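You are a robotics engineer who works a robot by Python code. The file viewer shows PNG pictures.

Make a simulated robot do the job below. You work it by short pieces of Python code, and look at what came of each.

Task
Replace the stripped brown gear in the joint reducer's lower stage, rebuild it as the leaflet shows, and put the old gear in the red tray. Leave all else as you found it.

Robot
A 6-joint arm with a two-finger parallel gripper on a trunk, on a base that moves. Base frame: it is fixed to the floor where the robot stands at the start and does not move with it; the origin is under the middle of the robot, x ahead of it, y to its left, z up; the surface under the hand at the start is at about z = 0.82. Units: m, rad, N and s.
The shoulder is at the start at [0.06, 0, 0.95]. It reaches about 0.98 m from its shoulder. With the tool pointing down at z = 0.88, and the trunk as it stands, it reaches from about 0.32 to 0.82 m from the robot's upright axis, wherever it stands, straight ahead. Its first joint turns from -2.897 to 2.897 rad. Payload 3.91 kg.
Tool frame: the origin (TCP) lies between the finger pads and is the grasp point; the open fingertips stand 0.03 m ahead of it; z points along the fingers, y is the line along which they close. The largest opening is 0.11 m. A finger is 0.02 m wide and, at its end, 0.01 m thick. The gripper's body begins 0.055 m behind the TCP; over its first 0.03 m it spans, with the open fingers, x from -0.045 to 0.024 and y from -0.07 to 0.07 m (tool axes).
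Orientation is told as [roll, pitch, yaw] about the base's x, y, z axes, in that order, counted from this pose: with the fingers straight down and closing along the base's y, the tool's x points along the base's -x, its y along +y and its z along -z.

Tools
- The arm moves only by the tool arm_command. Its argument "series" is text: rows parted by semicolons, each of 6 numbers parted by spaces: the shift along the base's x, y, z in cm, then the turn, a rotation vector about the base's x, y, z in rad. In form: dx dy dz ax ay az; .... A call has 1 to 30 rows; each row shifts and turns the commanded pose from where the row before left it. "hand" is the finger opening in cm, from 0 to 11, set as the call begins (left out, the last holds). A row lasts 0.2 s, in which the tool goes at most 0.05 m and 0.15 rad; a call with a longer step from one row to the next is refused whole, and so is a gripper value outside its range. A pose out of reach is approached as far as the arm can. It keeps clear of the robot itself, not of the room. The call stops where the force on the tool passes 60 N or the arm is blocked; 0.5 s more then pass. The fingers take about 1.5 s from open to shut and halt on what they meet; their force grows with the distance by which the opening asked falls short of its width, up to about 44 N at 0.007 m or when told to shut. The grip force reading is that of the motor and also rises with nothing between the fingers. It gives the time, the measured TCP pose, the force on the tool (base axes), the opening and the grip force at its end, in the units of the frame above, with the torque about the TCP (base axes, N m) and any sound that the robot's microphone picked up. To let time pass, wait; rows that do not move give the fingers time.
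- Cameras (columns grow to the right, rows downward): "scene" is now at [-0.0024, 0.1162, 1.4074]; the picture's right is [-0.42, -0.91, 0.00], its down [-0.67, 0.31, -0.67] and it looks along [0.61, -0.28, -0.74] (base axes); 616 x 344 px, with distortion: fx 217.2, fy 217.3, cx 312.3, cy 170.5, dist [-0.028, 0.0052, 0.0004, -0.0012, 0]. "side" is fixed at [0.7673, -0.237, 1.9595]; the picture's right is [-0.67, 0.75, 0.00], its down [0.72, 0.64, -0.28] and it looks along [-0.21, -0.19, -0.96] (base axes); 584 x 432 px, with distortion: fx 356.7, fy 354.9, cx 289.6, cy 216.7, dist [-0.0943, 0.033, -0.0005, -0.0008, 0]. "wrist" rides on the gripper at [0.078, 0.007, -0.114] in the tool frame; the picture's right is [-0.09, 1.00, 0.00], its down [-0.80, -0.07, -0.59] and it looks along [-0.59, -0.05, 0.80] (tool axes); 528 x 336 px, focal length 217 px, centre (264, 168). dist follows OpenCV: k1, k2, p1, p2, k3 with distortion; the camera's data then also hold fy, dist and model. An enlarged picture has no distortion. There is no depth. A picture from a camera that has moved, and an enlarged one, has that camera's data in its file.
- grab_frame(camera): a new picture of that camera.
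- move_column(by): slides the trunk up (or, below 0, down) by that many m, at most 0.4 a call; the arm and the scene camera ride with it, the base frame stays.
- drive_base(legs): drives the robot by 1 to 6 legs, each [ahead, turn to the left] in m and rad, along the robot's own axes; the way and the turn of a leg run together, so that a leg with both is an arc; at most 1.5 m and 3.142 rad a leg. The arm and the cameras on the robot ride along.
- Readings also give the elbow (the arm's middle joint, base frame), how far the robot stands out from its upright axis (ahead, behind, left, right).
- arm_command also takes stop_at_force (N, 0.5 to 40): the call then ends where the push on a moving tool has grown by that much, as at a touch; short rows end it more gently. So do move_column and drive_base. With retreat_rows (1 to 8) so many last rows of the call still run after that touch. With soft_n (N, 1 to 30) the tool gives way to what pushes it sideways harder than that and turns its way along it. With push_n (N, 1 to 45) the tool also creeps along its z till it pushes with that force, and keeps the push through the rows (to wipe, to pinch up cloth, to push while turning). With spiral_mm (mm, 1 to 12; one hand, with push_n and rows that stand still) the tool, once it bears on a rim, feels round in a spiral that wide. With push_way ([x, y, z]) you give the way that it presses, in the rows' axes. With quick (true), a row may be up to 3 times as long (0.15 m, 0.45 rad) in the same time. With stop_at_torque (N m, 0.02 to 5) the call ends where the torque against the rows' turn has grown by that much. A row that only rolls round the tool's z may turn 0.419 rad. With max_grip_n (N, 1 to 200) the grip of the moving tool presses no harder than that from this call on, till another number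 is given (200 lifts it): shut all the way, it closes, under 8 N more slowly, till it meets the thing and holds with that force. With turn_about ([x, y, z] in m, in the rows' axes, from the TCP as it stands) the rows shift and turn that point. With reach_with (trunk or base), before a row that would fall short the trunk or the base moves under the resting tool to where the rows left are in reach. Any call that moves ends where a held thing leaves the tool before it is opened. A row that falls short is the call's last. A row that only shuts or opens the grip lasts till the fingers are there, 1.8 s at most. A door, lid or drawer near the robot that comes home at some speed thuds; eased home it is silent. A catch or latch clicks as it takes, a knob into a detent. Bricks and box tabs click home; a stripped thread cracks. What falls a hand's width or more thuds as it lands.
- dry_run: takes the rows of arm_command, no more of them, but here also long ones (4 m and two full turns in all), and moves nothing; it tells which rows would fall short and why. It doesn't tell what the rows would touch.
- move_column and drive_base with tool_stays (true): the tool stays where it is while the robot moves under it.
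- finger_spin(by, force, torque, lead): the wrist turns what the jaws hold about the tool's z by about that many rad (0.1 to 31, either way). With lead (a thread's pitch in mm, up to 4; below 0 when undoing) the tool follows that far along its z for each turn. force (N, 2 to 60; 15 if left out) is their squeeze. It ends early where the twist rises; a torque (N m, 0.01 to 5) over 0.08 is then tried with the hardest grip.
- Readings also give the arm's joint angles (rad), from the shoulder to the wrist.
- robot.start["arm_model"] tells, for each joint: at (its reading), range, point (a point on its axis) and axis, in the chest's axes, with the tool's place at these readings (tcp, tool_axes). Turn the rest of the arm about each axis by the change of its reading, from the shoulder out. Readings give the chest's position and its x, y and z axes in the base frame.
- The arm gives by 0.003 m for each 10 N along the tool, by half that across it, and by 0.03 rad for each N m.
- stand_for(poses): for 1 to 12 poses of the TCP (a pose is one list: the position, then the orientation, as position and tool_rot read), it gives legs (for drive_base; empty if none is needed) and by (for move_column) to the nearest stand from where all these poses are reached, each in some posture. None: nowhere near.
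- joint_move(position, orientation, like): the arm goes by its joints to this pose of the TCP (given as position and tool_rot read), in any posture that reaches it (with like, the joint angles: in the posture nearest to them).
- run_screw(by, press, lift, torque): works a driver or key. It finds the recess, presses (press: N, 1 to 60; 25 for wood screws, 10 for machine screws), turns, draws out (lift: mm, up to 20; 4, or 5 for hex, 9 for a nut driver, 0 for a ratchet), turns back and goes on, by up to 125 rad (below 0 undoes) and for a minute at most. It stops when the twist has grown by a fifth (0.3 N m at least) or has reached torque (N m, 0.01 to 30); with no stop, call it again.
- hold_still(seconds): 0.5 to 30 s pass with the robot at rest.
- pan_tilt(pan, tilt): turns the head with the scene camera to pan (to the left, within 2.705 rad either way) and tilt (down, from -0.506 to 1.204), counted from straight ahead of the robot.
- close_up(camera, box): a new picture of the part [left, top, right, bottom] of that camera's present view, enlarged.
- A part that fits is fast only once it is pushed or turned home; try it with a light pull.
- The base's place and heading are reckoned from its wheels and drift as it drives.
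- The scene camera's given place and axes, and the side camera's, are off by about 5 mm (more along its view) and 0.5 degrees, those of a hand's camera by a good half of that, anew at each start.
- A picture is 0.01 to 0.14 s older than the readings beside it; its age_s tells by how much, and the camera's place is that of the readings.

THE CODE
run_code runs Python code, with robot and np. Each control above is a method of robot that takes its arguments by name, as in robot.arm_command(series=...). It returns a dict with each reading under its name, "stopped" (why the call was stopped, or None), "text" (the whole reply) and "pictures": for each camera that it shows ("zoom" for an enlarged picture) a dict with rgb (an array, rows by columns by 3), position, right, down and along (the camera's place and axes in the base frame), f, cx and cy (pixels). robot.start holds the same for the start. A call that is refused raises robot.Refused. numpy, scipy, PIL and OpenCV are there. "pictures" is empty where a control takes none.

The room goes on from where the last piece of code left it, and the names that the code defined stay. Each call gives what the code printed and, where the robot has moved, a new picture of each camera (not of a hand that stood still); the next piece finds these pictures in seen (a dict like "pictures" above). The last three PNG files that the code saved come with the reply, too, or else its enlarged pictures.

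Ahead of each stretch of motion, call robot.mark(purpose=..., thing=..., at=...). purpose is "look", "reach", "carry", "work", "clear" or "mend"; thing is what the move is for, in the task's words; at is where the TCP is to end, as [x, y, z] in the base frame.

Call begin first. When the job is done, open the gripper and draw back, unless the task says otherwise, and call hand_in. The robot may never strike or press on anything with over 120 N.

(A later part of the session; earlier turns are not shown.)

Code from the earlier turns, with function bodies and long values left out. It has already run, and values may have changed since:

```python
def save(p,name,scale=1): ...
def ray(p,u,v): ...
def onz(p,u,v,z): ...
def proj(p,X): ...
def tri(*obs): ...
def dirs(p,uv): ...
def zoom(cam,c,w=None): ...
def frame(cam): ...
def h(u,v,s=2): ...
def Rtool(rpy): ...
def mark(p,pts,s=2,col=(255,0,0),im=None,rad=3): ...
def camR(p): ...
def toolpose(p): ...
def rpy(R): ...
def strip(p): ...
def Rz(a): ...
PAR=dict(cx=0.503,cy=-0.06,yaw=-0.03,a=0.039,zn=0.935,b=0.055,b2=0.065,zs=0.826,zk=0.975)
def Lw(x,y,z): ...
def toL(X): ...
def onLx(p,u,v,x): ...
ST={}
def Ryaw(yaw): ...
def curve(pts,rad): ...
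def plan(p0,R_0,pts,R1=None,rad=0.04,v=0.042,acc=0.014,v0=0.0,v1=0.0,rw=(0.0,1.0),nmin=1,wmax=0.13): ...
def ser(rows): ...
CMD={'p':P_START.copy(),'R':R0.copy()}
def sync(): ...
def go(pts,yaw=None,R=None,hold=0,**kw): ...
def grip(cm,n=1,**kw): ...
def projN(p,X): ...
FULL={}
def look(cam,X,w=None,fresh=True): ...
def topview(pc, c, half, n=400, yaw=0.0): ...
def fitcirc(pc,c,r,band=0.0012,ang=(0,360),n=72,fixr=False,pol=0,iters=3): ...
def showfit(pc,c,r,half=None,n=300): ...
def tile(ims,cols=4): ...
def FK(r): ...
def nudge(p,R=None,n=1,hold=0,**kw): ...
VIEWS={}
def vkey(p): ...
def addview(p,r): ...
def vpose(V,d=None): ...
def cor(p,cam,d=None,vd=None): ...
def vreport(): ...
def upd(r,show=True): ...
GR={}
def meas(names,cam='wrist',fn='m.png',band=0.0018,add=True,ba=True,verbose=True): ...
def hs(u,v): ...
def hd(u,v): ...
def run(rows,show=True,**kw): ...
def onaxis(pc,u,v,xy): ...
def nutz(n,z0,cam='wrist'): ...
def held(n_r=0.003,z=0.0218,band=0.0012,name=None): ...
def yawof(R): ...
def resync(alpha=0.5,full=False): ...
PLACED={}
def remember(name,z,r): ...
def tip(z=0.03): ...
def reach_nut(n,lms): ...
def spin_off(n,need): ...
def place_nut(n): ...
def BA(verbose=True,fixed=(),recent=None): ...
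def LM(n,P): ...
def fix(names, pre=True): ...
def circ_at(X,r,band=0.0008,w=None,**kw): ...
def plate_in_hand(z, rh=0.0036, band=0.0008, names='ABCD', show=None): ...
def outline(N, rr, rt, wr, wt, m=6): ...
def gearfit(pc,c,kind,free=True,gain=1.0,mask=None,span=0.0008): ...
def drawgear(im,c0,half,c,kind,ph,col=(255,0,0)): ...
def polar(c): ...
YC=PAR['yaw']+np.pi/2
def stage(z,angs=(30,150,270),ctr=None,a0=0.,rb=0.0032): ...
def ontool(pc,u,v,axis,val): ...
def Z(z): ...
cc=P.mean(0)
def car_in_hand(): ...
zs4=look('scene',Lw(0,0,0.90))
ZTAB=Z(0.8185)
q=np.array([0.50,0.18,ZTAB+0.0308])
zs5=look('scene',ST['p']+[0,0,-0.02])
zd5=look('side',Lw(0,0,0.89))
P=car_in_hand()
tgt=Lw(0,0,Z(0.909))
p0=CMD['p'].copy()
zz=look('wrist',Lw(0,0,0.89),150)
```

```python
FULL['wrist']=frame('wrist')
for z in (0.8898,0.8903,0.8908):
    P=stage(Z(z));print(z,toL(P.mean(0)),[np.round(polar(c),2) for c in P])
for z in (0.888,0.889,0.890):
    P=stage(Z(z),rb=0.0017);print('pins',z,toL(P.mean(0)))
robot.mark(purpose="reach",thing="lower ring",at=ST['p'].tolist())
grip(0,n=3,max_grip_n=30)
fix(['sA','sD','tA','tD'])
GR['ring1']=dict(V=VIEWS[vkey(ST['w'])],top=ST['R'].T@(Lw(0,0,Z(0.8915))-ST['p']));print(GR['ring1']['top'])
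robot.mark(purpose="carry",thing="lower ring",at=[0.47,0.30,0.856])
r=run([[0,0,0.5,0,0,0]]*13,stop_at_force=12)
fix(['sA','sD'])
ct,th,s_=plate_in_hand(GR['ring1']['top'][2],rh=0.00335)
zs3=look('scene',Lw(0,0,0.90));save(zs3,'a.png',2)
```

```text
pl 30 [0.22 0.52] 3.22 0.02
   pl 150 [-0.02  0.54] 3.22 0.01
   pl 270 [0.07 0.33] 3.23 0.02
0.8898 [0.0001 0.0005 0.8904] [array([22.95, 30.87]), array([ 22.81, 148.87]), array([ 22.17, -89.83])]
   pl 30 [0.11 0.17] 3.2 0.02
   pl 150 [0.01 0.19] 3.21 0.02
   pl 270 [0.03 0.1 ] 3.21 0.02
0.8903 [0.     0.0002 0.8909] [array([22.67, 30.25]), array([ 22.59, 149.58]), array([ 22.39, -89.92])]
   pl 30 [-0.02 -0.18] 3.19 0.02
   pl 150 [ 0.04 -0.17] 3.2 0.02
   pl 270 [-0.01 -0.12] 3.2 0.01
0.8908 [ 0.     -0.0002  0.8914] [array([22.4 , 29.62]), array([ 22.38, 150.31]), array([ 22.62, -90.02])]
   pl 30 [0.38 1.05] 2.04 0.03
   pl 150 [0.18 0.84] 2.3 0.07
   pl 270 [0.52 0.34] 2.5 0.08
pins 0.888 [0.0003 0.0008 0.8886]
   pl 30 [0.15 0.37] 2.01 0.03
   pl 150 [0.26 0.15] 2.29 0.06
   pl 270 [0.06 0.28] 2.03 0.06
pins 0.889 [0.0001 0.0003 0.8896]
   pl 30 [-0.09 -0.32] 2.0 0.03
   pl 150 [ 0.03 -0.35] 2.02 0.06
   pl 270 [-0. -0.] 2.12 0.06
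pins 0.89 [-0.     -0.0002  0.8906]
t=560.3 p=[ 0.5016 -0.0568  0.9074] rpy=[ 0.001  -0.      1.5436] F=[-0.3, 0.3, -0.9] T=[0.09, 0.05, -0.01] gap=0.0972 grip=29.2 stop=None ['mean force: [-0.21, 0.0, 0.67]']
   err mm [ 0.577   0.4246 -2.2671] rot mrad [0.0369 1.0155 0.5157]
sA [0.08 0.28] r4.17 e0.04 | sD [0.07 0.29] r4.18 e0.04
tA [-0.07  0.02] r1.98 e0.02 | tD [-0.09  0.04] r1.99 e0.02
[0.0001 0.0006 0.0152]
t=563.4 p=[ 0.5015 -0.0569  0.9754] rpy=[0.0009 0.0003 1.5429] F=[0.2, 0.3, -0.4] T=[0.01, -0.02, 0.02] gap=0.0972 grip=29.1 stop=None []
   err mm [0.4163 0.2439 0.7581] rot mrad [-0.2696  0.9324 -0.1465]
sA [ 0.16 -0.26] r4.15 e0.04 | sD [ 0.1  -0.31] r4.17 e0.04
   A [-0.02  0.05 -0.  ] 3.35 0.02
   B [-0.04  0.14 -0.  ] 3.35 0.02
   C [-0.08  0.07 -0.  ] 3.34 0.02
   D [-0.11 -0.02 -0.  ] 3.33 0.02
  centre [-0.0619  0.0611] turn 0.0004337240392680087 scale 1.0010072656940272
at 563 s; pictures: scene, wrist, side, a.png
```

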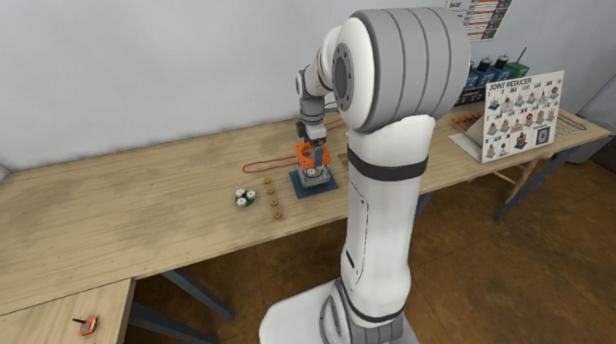

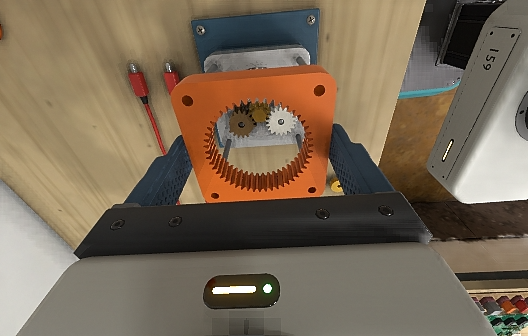

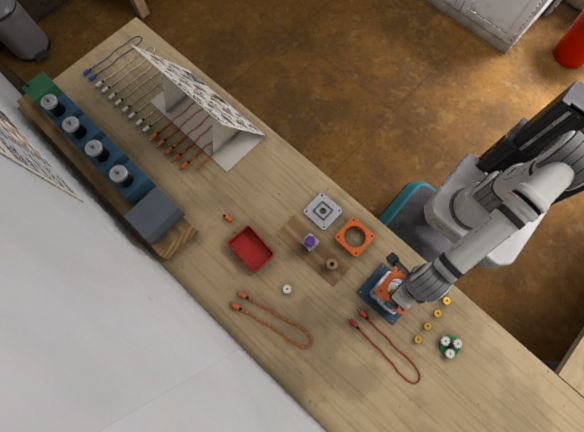

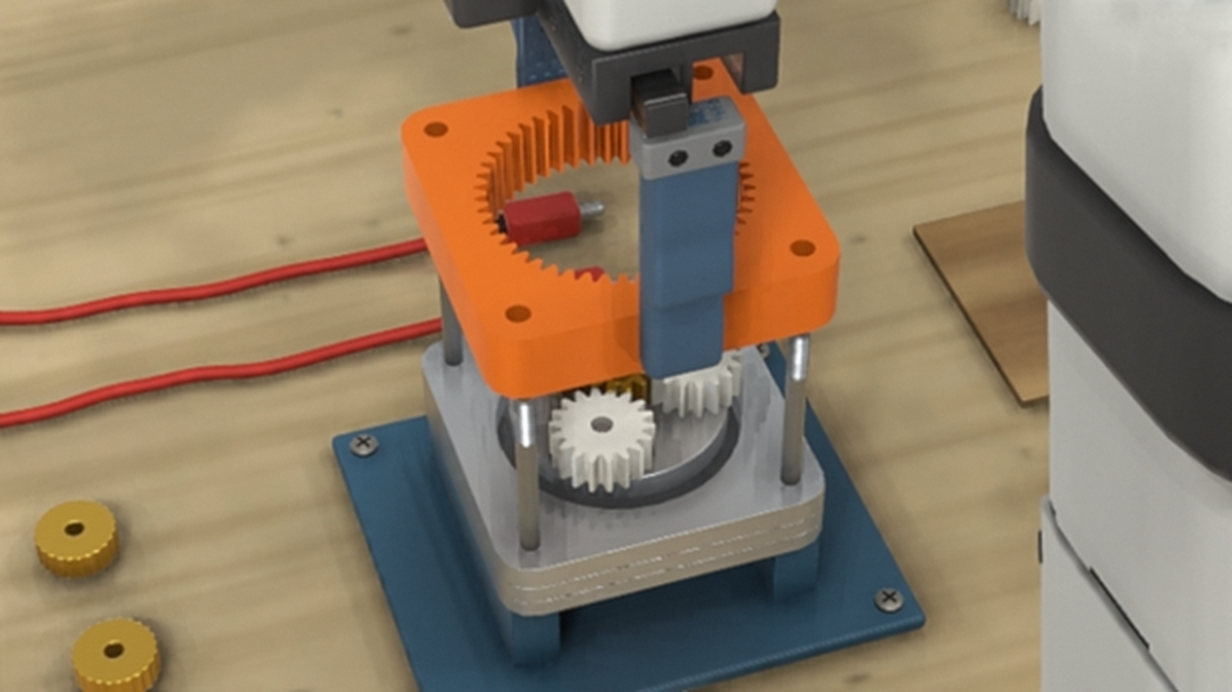

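```python
resync(0.4);p0=CMD['p'].copy();q=np.array([0.47,0.295,ZTAB+0.021+GR['ring1']['top'][2]])
go([[p0[0],p0[1],0.99],[q[0],q[1],0.99],q+[0,0,0.007]],rad=[0.015,0.08],yaw=YC)
r=run([[0,0,-0.25,0,0,0]]*6,stop_at_force=4)
FULL['wrist']=frame('wrist')
ct,th,s_=plate_in_hand(GR['ring1']['top'][2],rh=0.00335)
PLACED['ring1']=dict(p=ST['p'].copy(),R=ST['R'].copy(),cmd=CMD['p'].copy(),ct=ct)
zd5=look('side',Lw(0,0,0.89));save(zd5['rgb'][50:382,126:458],'b.png',3)
zg2=look('side',[0.70,-0.304,0.83]);cg=cor(zg2,'side')
c,r_,e=fitcirc(cg,[0.70,-0.304,ZTAB+0.012],0.0032,band=0.002);print(c,r_,e)
GEAR0,ph,s=gearfit(cg,c,'planet');print(GEAR0,ph,s)
im=topview(cg,GEAR0,0.02,500,PAR['yaw']).copy();drawgear(im,GEAR0,0.02,GEAR0,'planet',ph);save(im,'a.png')
```

```text
t=566.7 p=[0.4694 0.2943 0.8615] rpy=[0.0018 0.0006 1.5429] F=[0.3, -0.2, -1.4] T=[-0.01, -0.02, 0.0] gap=0.0972 grip=28.9 stop=None []
   err mm [-0.6398 -0.7451 -0.8793] rot mrad [-0.5184  1.7902 -0.1139]
t=568.2 p=[0.47   0.2945 0.8557] rpy=[0.0016 0.0001 1.5442] F=[1.0, 0.0, -2.2] T=[0.0, 0.01, 0.0] gap=0.0972 grip=29.6 stop=stopped in row 5: the force on the tool changed by as much as was asked; the commanded pose now lies on the row's line, as far along as the tool got ["stopped in row 5: the force on the tool changed by as much as was asked; the commanded pose now lies on the row's line, as far along as the tool got"]
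   err mm [ 0.0421 -0.4648  0.    ] rot mrad [-0.0093  1.5896  1.1741]
   A [-0.02  0.05  0.  ] 3.35 0.02
   B [-0.05  0.14  0.  ] 3.35 0.02
   C [-0.1   0.07  0.  ] 3.33 0.02
   D [-0.13 -0.01  0.  ] 3.33 0.02
  centre [-0.0749  0.0624] turn 0.00041186682771373966 scale 1.0010797278660446
[ 0.6998 -0.3028  0.8311] 0.0029020455831212594 0.00012920458907390636
[ 0.6997 -0.3029  0.8311] 10.096474694277772 0.5174517571183032
at 568 s; pictures: scene, wrist, side, b.png, a.png
```

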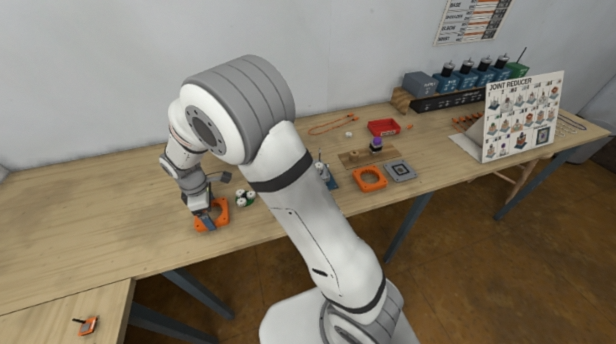

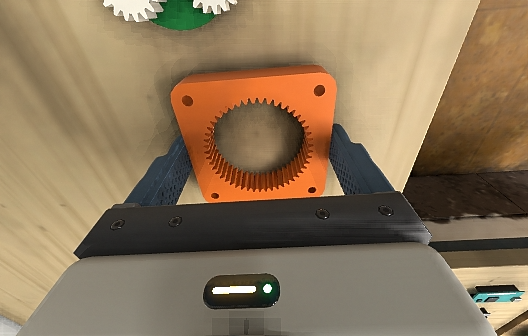

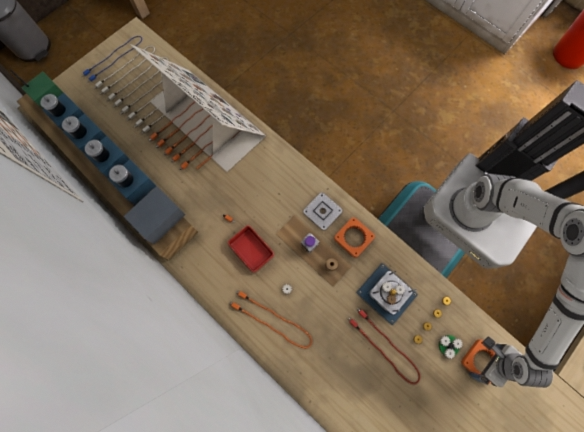

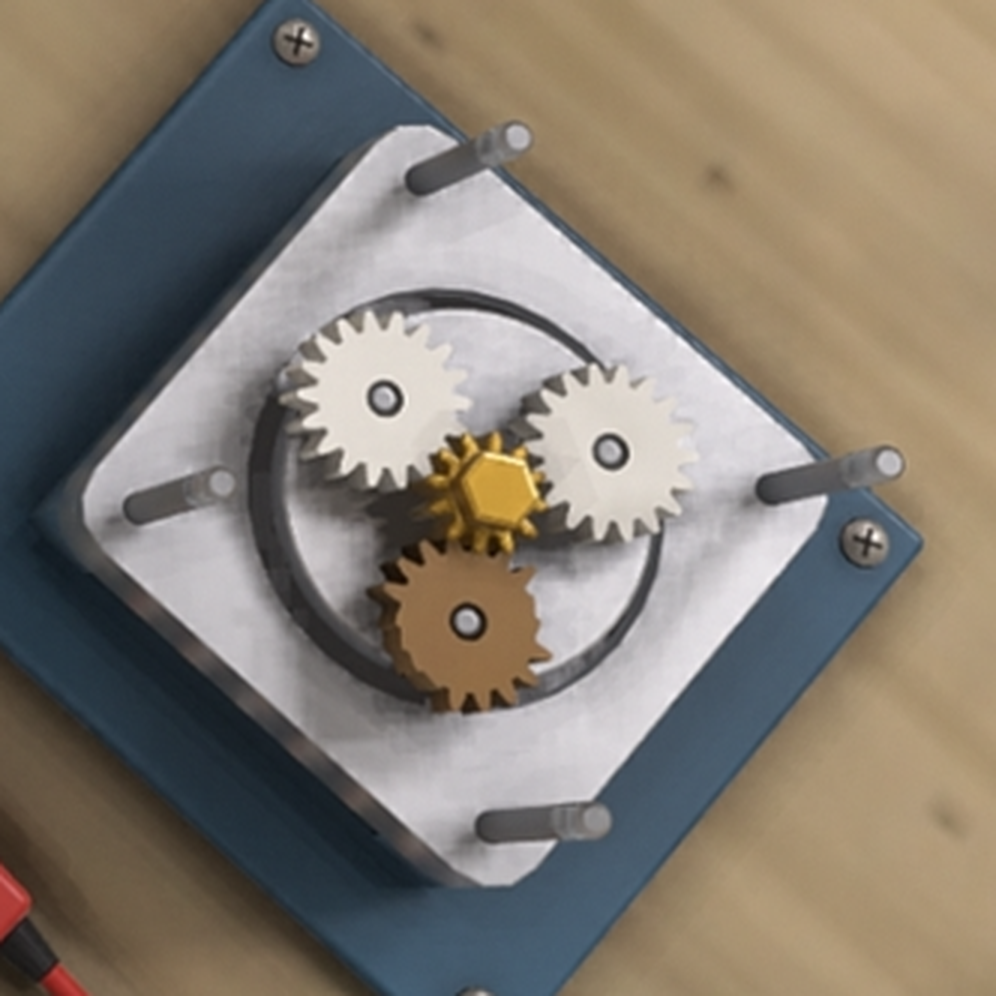

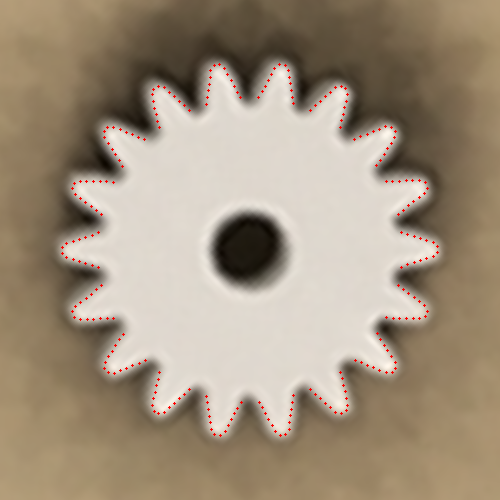

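```python
def clear(thing,cm,dz=0.03):
    robot.mark(purpose="clear",thing=thing,at=(ST['p']+[0,0,dz]).tolist())
    grip(cm,show=False)
    return go(CMD['p']+[0,0,dz],acc=0.016,show=True)
clear("lower ring",11,0.03)
PB=lambda z:Lw(0.0225*np.cos(np.pi/6),0.0225*np.sin(np.pi/6),z)
YP=PAR['yaw']+np.pi/6
tgt=PB(Z(0.882)+0.03)
robot.mark(purpose="reach",thing="stripped brown gear",at=tgt.tolist())
resync(0.4);p0=CMD['p'].copy()
go([[p0[0],p0[1]-0.03,0.982],[tgt[0],tgt[1],0.982],tgt],rad=[0.07,0.025],yaw=YP,rw=(0.05,0.8),hand=4.2)
fix(['sA','sB','sD','H2','tA','tB','tD'])
c,r_,e,pc=circ_at(PB(Z(0.8905)),0.0032,0.0009);print('bore',toL(c),r_,e)
need=np.r_[c[:2],Z(0.882)+0.004]-tip(0.026);print('need',need*1000,'tool',ST['R'].T@need*1000,rpy(ST['R']),YP)
zz=look('wrist',PB(0.888),150);save(zz,'a.png',2)
```

```text
t=569.7 p=[0.4697 0.2951 0.8854] rpy=[0.0022 0.0001 1.5438] F=[0.3, -0.2, 0.7] T=[0.0, 0.0, 0.01] gap=0.1099 grip=0.1 stop=None []
   err mm [-0.2911  0.0958 -0.3418] rot mrad [-0.0098  2.1843  0.7022]
t=572.8 p=[ 0.5199 -0.0474  0.9132] rpy=[-0.0006 -0.0025  0.496 ] F=[-0.8, 0.9, 0.8] T=[-0.01, 0.0, 0.0] gap=0.0416 grip=0.0 stop=None []
   err mm [-0.9561 -0.9174  0.6067] rot mrad [ 0.6315 -2.4454 -0.246 ]
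sB [0.26 0.02] r4.19 e0.04 | sD [ 0.49 -0.27] r4.19 e0.05
tA [-0.11 -0.09] r1.98 e0.02 | tB [-0.12 -0.04] r2.02 e0.04 | tD [-0.09 -0.12] r1.98 e0.02
bore [0.0196 0.0113 0.8911] 0.003205221542852967 1.696068175065994e-05
need [ 1.1341  0.7044 -0.215 ] tool [-1.3322  0.0798  0.2175] [-0.0006 -0.0019  0.4961] 0.4962481638977556
at 573 s; pictures: scene, wrist, side, a.png
```

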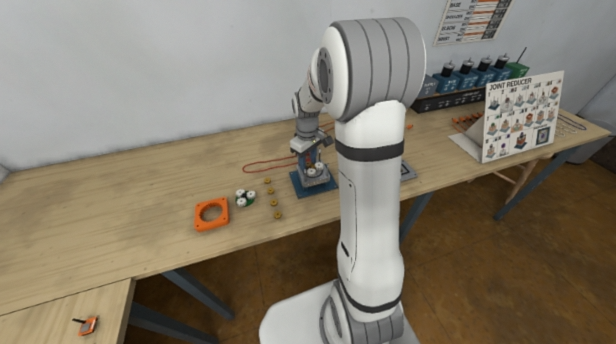

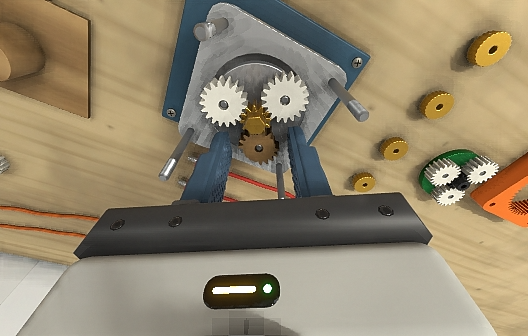

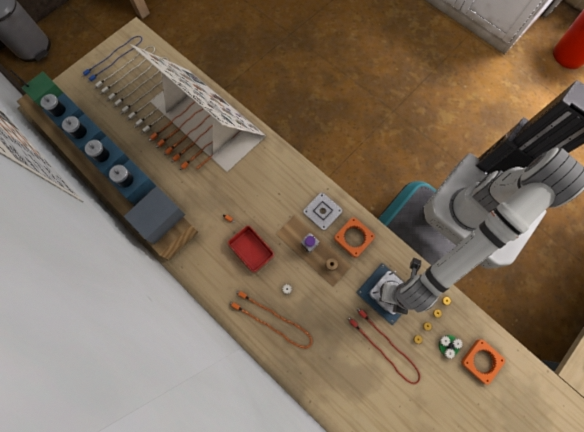

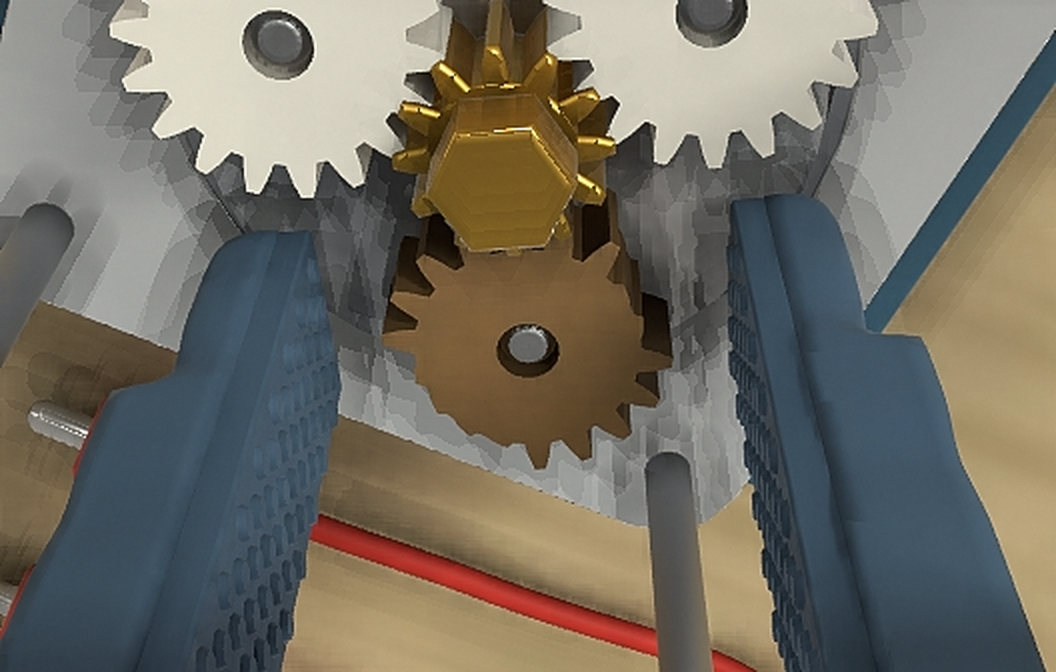

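```python
grip(0,n=3,max_grip_n=15)
fix(['sB','sD','tA','tB','tD'])
c,r_,e,pc=circ_at(PB(Z(0.8905)),0.0032,0.0009);GR['old']=dict(top=ST['R'].T@(c-ST['p']));print('bore',toL(c),GR['old'])
robot.mark(purpose="carry",thing="stripped brown gear",at=[0.69,-0.225,0.853])
r=run([[0,0,0.4,0,0,0]]*6,stop_at_force=6)
fix(['sB','sD','tA','tB','tD'])
zz=look('wrist',PB(0.895),150);save(zz,'a.png',2)
zs3=look('scene',Lw(0,0,0.89));save(zs3,'b.png',2)
```

```text
t=575.0 p=[ 0.5193 -0.0469  0.9134] rpy=[-0.0015 -0.0021  0.4955] F=[-0.4, 0.3, 0.9] T=[-0.03, 0.02, 0.0] gap=0.0249 grip=13.3 stop=None ['mean force: [0.0, -0.06, 0.38]']
   err mm [-1.5653 -0.4441  0.7844] rot mrad [-0.3302 -2.5808 -0.7017]
sB [-0.46  0.14] r4.19 e0.04 | sD [-0.27 -0.23] r4.20 e0.03
tA [-0.15 -0.07] r1.98 e0.01 | tB [-0.14  0.  ] r2.02 e0.04 | tD [-0.08 -0.13] r1.98 e0.02
bore [0.019  0.0112 0.8912] {'top': array([-0.0006,  0.0001,  0.0218])}
t=576.7 p=[ 0.5207 -0.0458  0.9373] rpy=[-0.0019 -0.0015  0.4962] F=[0.2, -0.8, -0.1] T=[0.03, -0.04, 0.0] gap=0.0249 grip=12.9 stop=None []
   err mm [-0.1596  0.6398  0.6363] rot mrad [-0.9622 -2.2177 -0.0222]
sB [ 0.1  -0.02] r4.18 e0.04 | sD [0.06 0.18] r4.18 e0.04
tA [-0.    0.07] r1.98 e0.02 | tB [-0.14  0.12] r2.14 e0.07 | tD [-0.11  0.06] r1.98 e0.02
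at 577 s; pictures: scene, wrist, side, a.png, b.png
```

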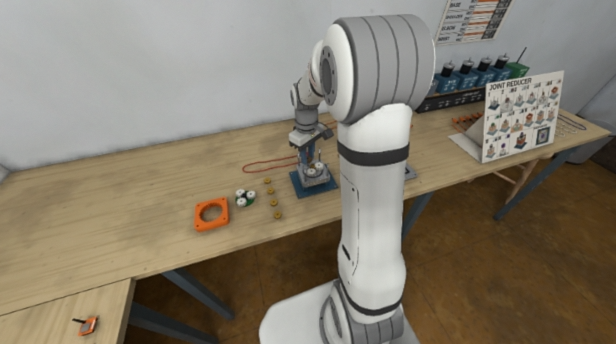

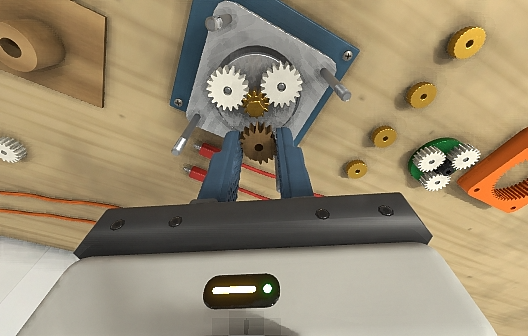

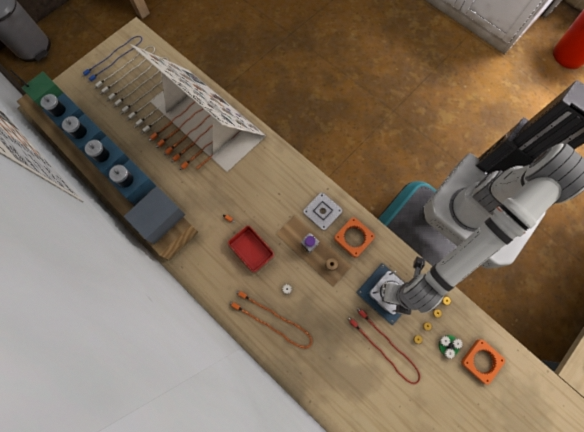

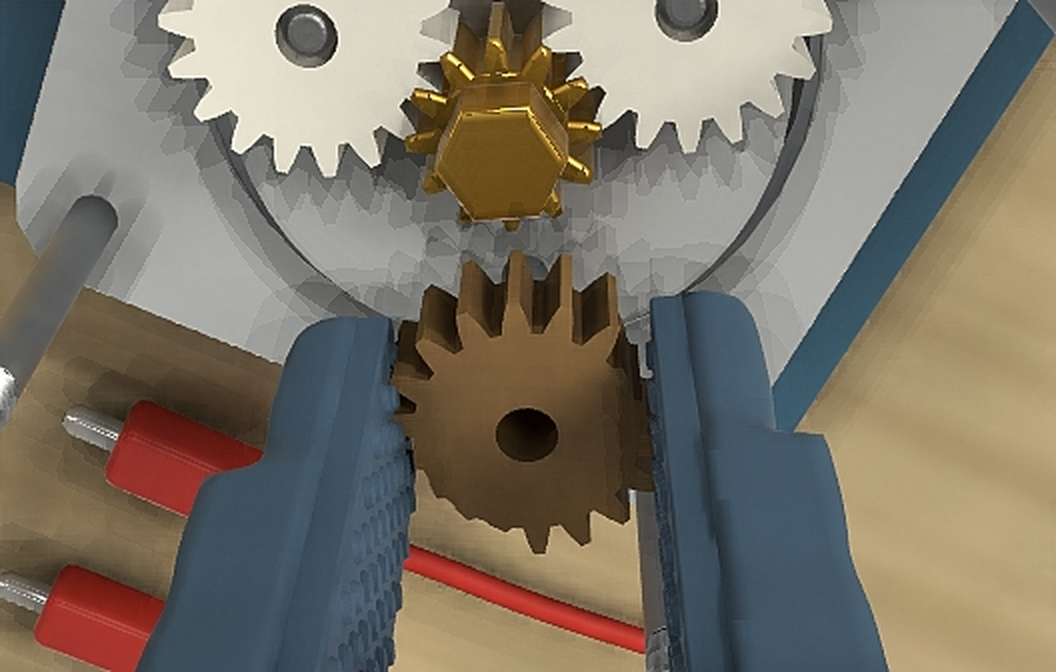

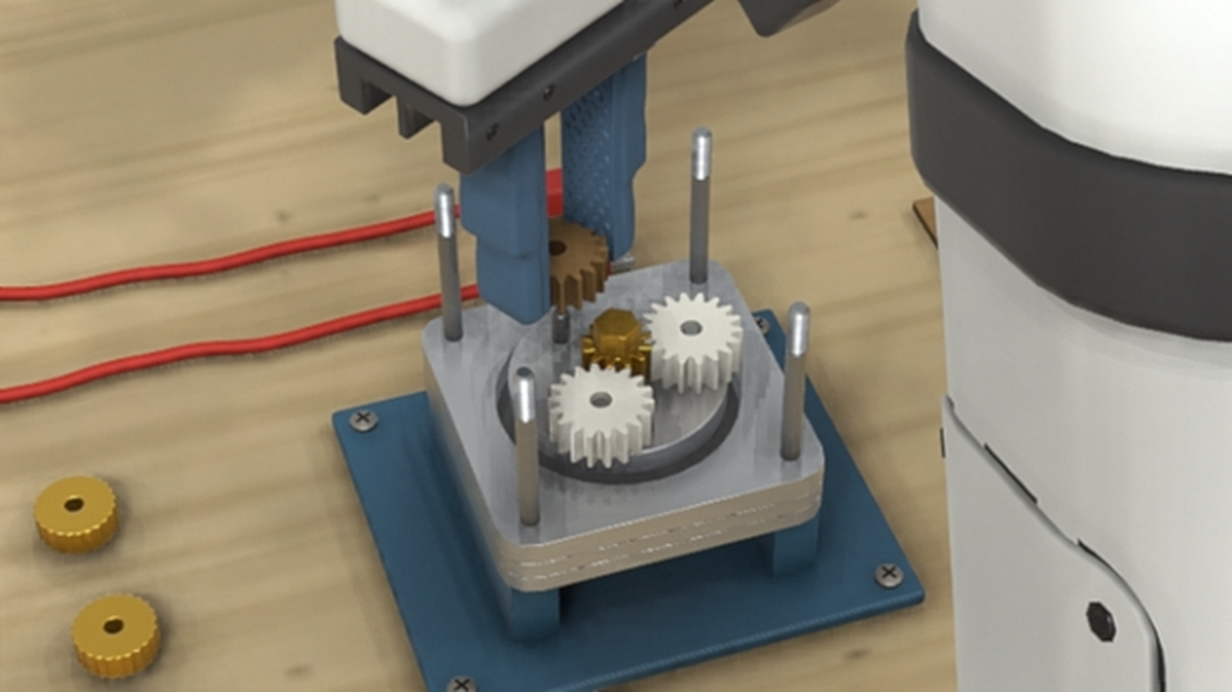

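```python
resync(0.4);p0=CMD['p'].copy();q=np.array([0.69,-0.228,ZTAB+0.012+GR['old']['top'][2]])
go([[p0[0],p0[1],0.98],[q[0],q[1],0.98],q+[0,0,0.006]],rad=[0.015,0.09],yaw=YP)
r=run([[0,0,-0.25,0,0,0]]*6,stop_at_force=3)
fix(['H2','sD'])
c,r_,e,pc=circ_at(ST['p']+ST['R']@GR['old']['top'],0.0032,0.0009);PLACED['old']=c;print('old',c,r_,e,ST['R'].T@(c-ST['p']))
c,r_,e,pc=circ_at(GEAR0,0.0032,0.0025);print('new',c,r_,e);NEW=c.copy()
zd5=look('side',Lw(0,0,0.89));save(zd5['rgb'][50:382,126:458],'b.png',3)
save(showfit(pc,c,r_,0.02,500),'a.png')
```

```text
t=579.5 p=[ 0.6891 -0.2293  0.8582] rpy=[-0.0019 -0.0008  0.4955] F=[0.3, -0.5, 0.6] T=[-0.02, 0.03, -0.01] gap=0.0249 grip=13.1 stop=None []
   err mm [-0.8669 -1.3251 -0.8076] rot mrad [-1.3403 -1.5836 -0.7116]
t=581.0 p=[ 0.6896 -0.2277  0.8531] rpy=[-0.0003 -0.0008  0.4956] F=[1.0, 0.7, 1.7] T=[0.0, -0.02, -0.01] gap=0.0249 grip=13.4 stop=stopped in row 5: the force on the tool changed by as much as was asked; the commanded pose now lies on the row's line, as far along as the tool got ["stopped in row 5: the force on the tool changed by as much as was asked; the commanded pose now lies on the row's line, as far along as the tool got"]
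   err mm [-0.3665  0.303   0.    ] rot mrad [ 0.0824 -0.8794 -0.6423]

old [ 0.6901 -0.2274  0.8312] 0.0032157898829833264 1.6668722183383255e-05 [-0.0006  0.0001  0.0218]
new [ 0.6993 -0.3027  0.8311] 0.003215489417491505 2.707843471708377e-05
at 581 s; pictures: scene, wrist, side, b.png, a.png
```

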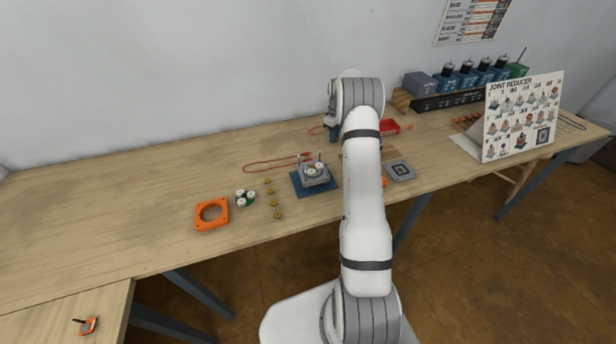

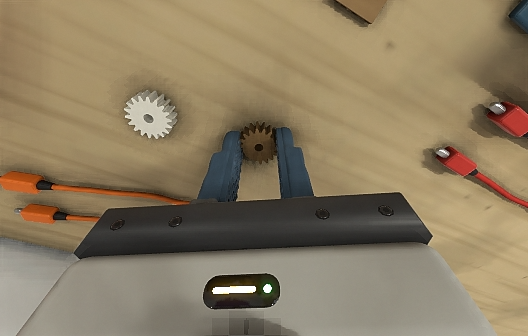

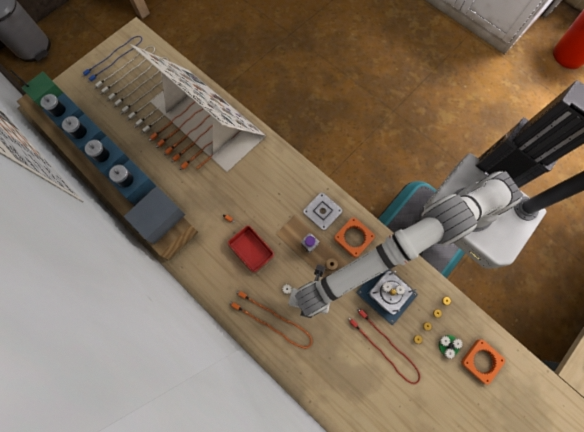

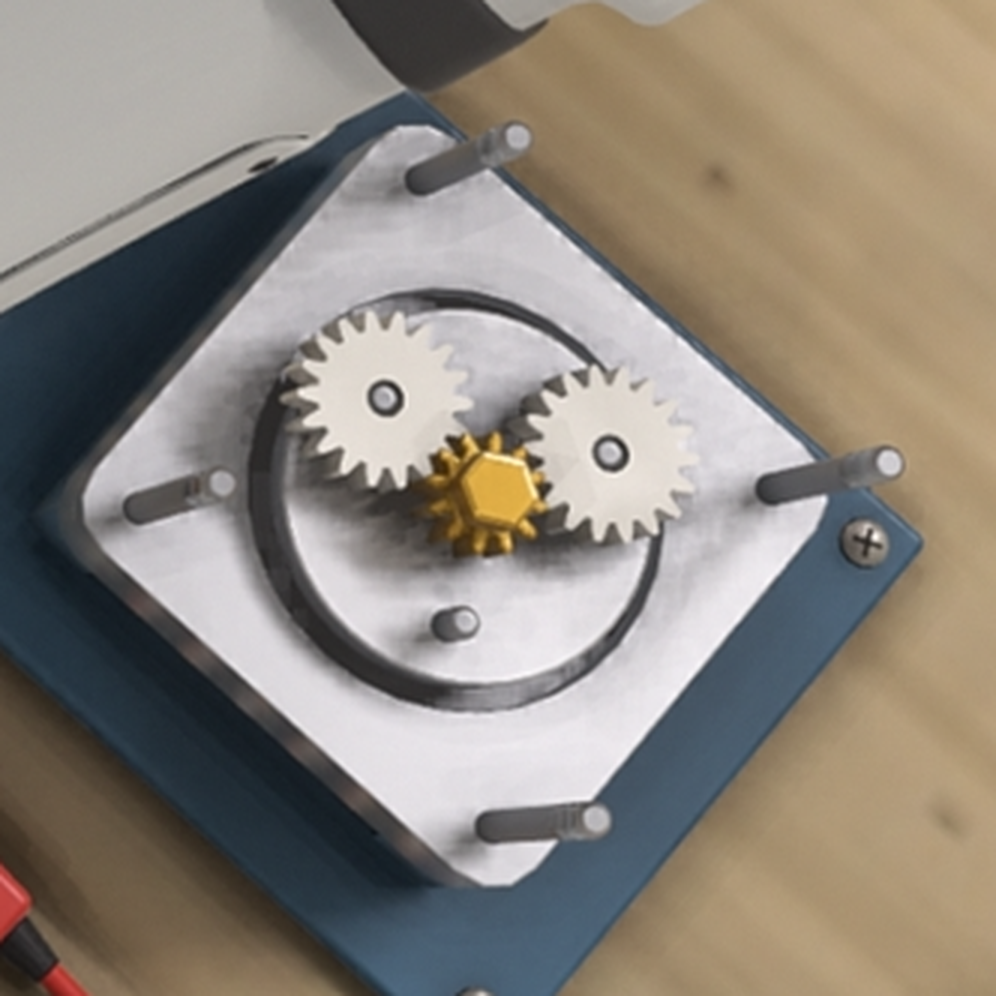

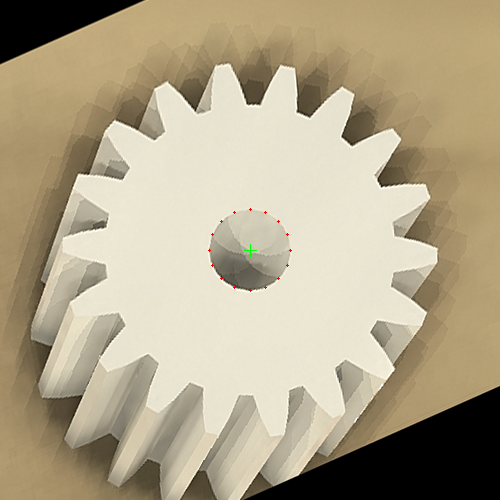

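```python
robot.mark(purpose="clear",thing="stripped brown gear",at=(ST['p']+[0,0,0.025]).tolist())
grip(4.2)
tgt=np.r_[NEW[:2],0.8535]
robot.mark(purpose="reach",thing="new gear",at=tgt.tolist())
resync(0.4);p0=CMD['p'].copy()
go([p0+[0,0,0.032],tgt+[0,0,0.032],tgt],rad=0.018,yaw=YP,v=0.03,acc=0.012)
FULL['wrist']=frame('wrist')
c,r_,e,pc=circ_at(NEW,0.0032,0.0025);o=ST['R'].T@(c-ST['p']);print('new in tool',o*1000,r_,e)
need=ST['R']@np.array([o[0],o[1],0])
if np.linalg.norm(need)>0.0008: r=run([np.r_[need*100*0.9,0,0,0]]+[np.zeros(6)]*4,hand=0,max_grip_n=15)
else: grip(0,n=3,max_grip_n=15)
FULL['wrist']=frame('wrist')
c,r_,e,pc=circ_at(np.r_[tip(0.022)[:2],0.8312],0.0032,0.002);o=ST['R'].T@(c-ST['p']);print('new in tool',o*1000,r_,e)
GR['new']=dict(top=o)
zz=look('wrist',c,100);save(zz,'a.png',2);print(gearfit(cor(zz,'wrist'),c,'planet'),yawof(ST['R'])-YP)
```

```text
t=581.8 p=[ 0.6898 -0.2277  0.8526] rpy=[-0.0001 -0.0005  0.4956] F=[-0.2, 0.8, 0.4] T=[0.03, 0.0, 0.01] gap=0.0421 grip=0.1 stop=None ['mean force: [0.26, 0.23, 0.59]']
   err mm [-0.2136  0.3156 -0.4875] rot mrad [ 0.1627 -0.4645 -0.6198]
t=583.6 p=[ 0.6979 -0.3034  0.8533] rpy=[-0.0006 -0.0003  0.4962] F=[0.1, 0.0, -0.7] T=[0.01, -0.03, 0.0] gap=0.0421 grip=0.1 stop=None []
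   err mm [-1.4316 -0.6853 -0.1732] rot mrad [-0.3481 -0.5406 -0.0643]
new in tool [-0.845  -0.0916 22.2058] 0.003221294526380648 2.1356889228593906e-05
t=586.1 p=[ 0.6988 -0.3018  0.8528] rpy=[-0.0016  0.0001  0.4959] F=[-0.1, 0.1, 1.5] T=[0.01, -0.02, 0.0] gap=0.0252 grip=12.7 stop=None ['mean force: [0.05, -0.22, 1.07]']
   err mm [-1.2245  0.5917 -0.6846] rot mrad [-1.4849 -0.6997 -0.309 ]
new in tool [ 1.1395  0.088  21.6157] 0.0032119818367134863 2.1568403483386914e-05
(array([ 0.6977, -0.3024,  0.8312]), np.float64(9.859334875272783), np.float64(0.46786195351870075)) -0.0003090906851349051
at 586 s; pictures: scene, wrist, side, a.png
```

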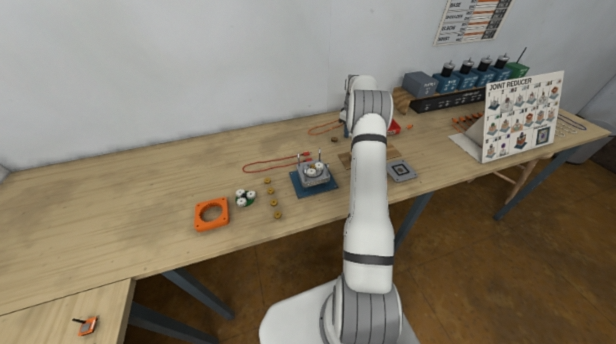

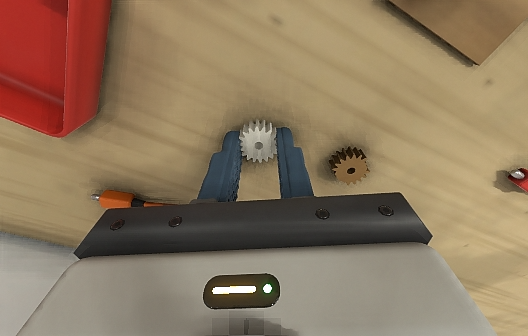

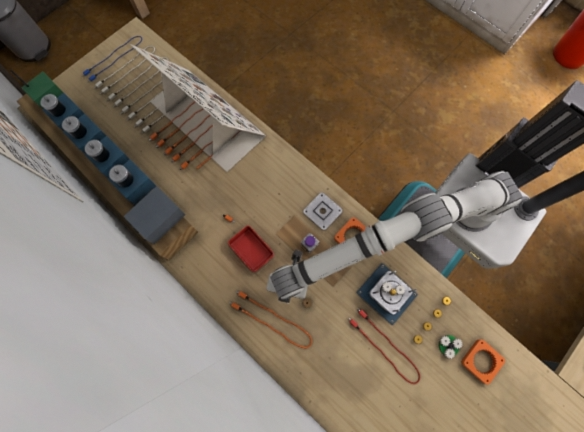

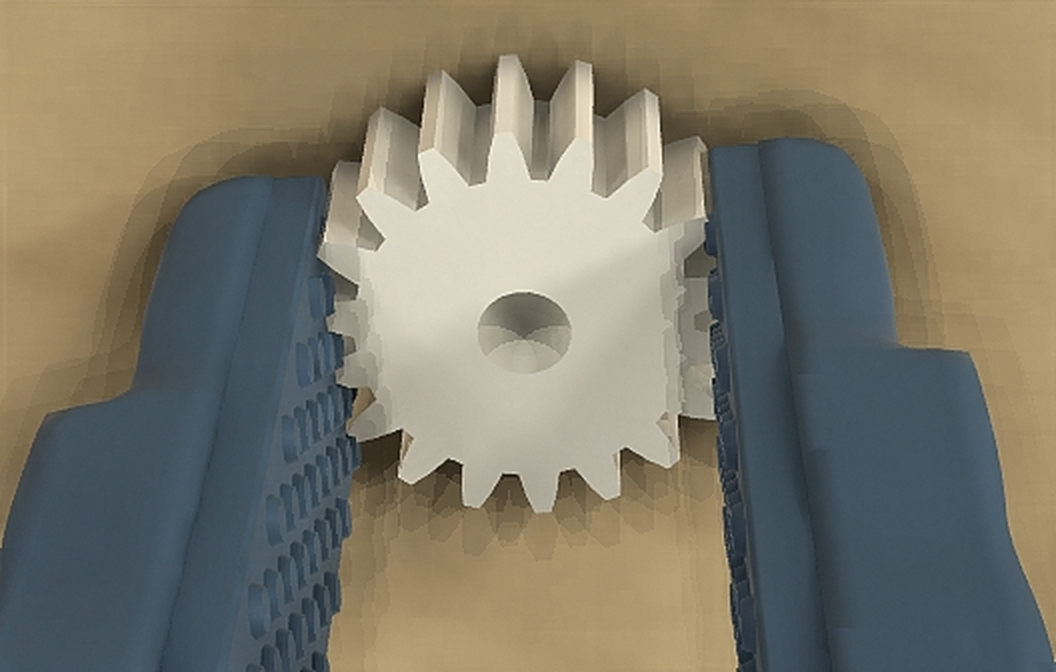

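```python
cd5=cor(zd5,'side')
pins_side=[fitcirc(cd5,Lw(0.0225*np.cos(np.radians(a)),0.0225*np.sin(np.radians(a)),Z(0.8895)),0.002,band=0.0008)[0] for a in (30,150,270)]
print([np.round(toL(c)*1000,2) for c in pins_side])
o=GR['new']['top'];Rg=Ryaw(YP)
seat=PB(Z(0.8905))-Rg@o
robot.mark(purpose="carry",thing="new gear",at=seat.tolist())
resync(0.4);p0=CMD['p'].copy()
go([[p0[0],p0[1],0.982],[seat[0],seat[1],0.982],seat+[0,0,0.017]],rad=[0.09,0.02],yaw=YP)
fix(['sB','sD','tA','tB','tD'])
def pins(angs,z=None):
    out=[]
    for a in angs:
        X=Lw(0.0225*np.cos(np.radians(a)),0.0225*np.sin(np.radians(a)),Z(0.8895) if z is None else z);c,r_,e,pc=circ_at(X,0.002,0.0005,fixr=True);out.append(c);print('   pin',a,np.round((toL(c)-toL(X))[:2]*1000,2),round(e*1000,3))
    return out
pp=pins((150,270))
stage(Z(0.8905),angs=(150,270))
c,r_,e,pc=circ_at(ST['p']+ST['R']@o,0.0032,0.0008);print('in hand',ST['R'].T@(c-ST['p'])*1000,r_)
bot=c+ST['R']@[0,0,0.012];print('gear bottom',toL(bot)*1000,'pin',toL(PB(0))*1000,rpy(ST['R']))
zz=look('wrist',PB(0.895),150);save(zz,'a.png',2)
```

```text
[array([ 19.13,  11.29, 890.15]), array([-19.54,  11.27, 890.15]), array([  0.35, -22.14, 890.15])]
t=589.3 p=[ 0.5211 -0.0459  0.9294] rpy=[-0.0014  0.0005  0.4962] F=[-0.3, -0.8, -1.0] T=[-0.02, 0.02, 0.01] gap=0.0252 grip=12.7 stop=None []
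   err mm [-0.7532  0.1253 -0.3227] rot mrad [-1.4367 -0.22   -0.0394]
sB [-0.49  0.21] r4.18 e0.04 | sD [-0.16  0.07] r4.18 e0.05
tA [-0.07 -0.01] r1.98 e0.02 | tB [-0.14  0.14] r2.08 e0.05 | tD [-0.02 -0.01] r1.98 e0.02
   pin 150 [0.2  0.12] 0.017
   pin 270 [-0.06 -0.05] 0.032
   pl 150 [0.25 0.13] 3.21 0.02
   pl 270 [-0.05  0.01] 3.21 0.02
in hand [ 1.1243  0.0801 21.6157] 0.0032129335141066837
gear bottom [ 19.2465  11.1689 895.4414] pin [19.4856 11.25    0.    ] [-0.0012  0.0006  0.4958]
at 589 s; pictures: scene, wrist, side, a.png
```

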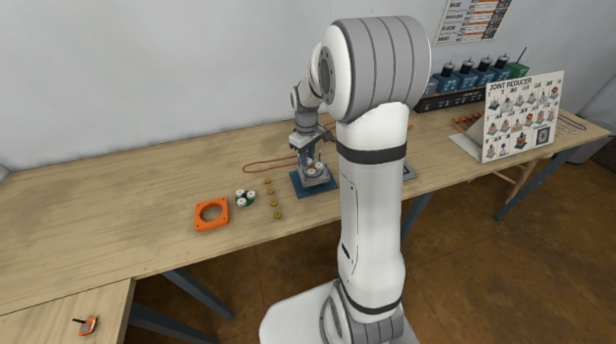

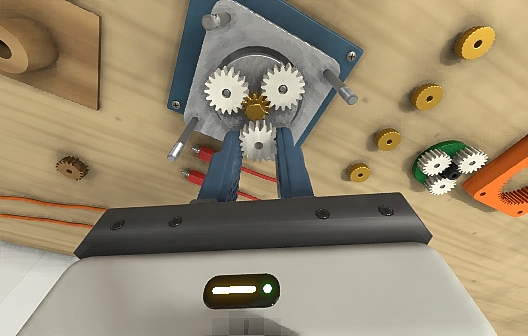

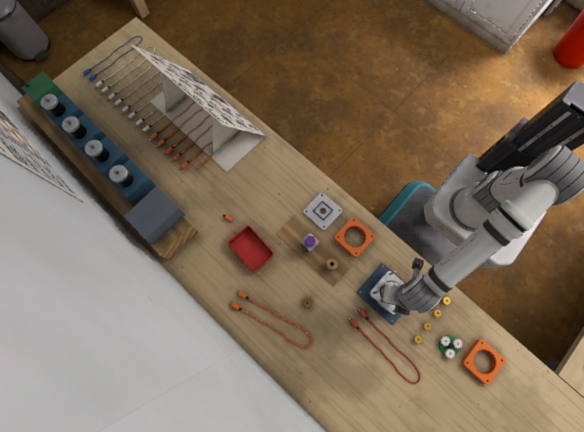

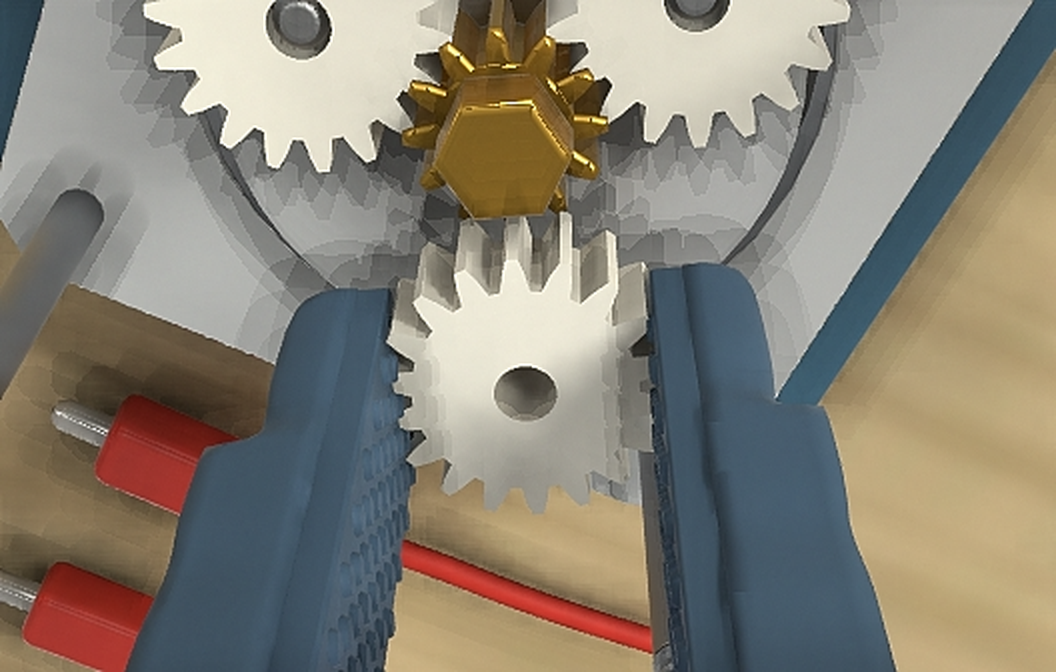

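```python
r=run([[0.01,0.005,-0.3,0,0,0]]*2+[[0,0,-0.3,0,0,0]]*3+[[0,0,-0.2,0,0,0]]*3,stop_at_force=5)
fix(['sB','sD','tA','tB','tD'])
c,r_,e,pc=circ_at(ST['p']+ST['R']@o,0.0032,0.0008);print('in hand',ST['R'].T@(c-ST['p'])*1000,r_,'top',toL(c)*1000,'want z',Z(0.8905))
zz=look('wrist',PB(0.888),120);save(zz,'a.png',2)
zs3=look('scene',Lw(0,0,0.89));save(zs3,'b.png',2)
```

```text
t=591.5 p=[ 0.5221 -0.0452  0.9129] rpy=[-0.0014  0.0001  0.496 ] F=[0.7, -0.3, 1.1] T=[-0.02, -0.02, -0.01] gap=0.0252 grip=12.6 stop=stopped in row 8: the force on the tool changed by as much as was asked; the commanded pose now lies on the row's line, as far along as the tool got ["stopped in row 8: the force on the tool changed by as much as was asked; the commanded pose now lies on the row's line, as far along as the tool got"]
   err mm [0.0406 0.678  0.    ] rot mrad [-1.2972 -0.6295 -0.2627]
sB [-0.34  0.62] r4.18 e0.04 | sD [-0.31  0.62] r4.18 e0.04
tA [-0.03  0.08] r1.98 e0.01 | tB [-0.06  0.07] r2.02 e0.03 | tD [-0.09  0.07] r1.98 e0.02
in hand [ 1.0946  0.0625 21.6157] 0.0032050358577534756 top [ 20.1299  11.3792 891.3291] want z 0.8911485253381743
at 591 s; pictures: scene, wrist, side, a.png, b.png
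```

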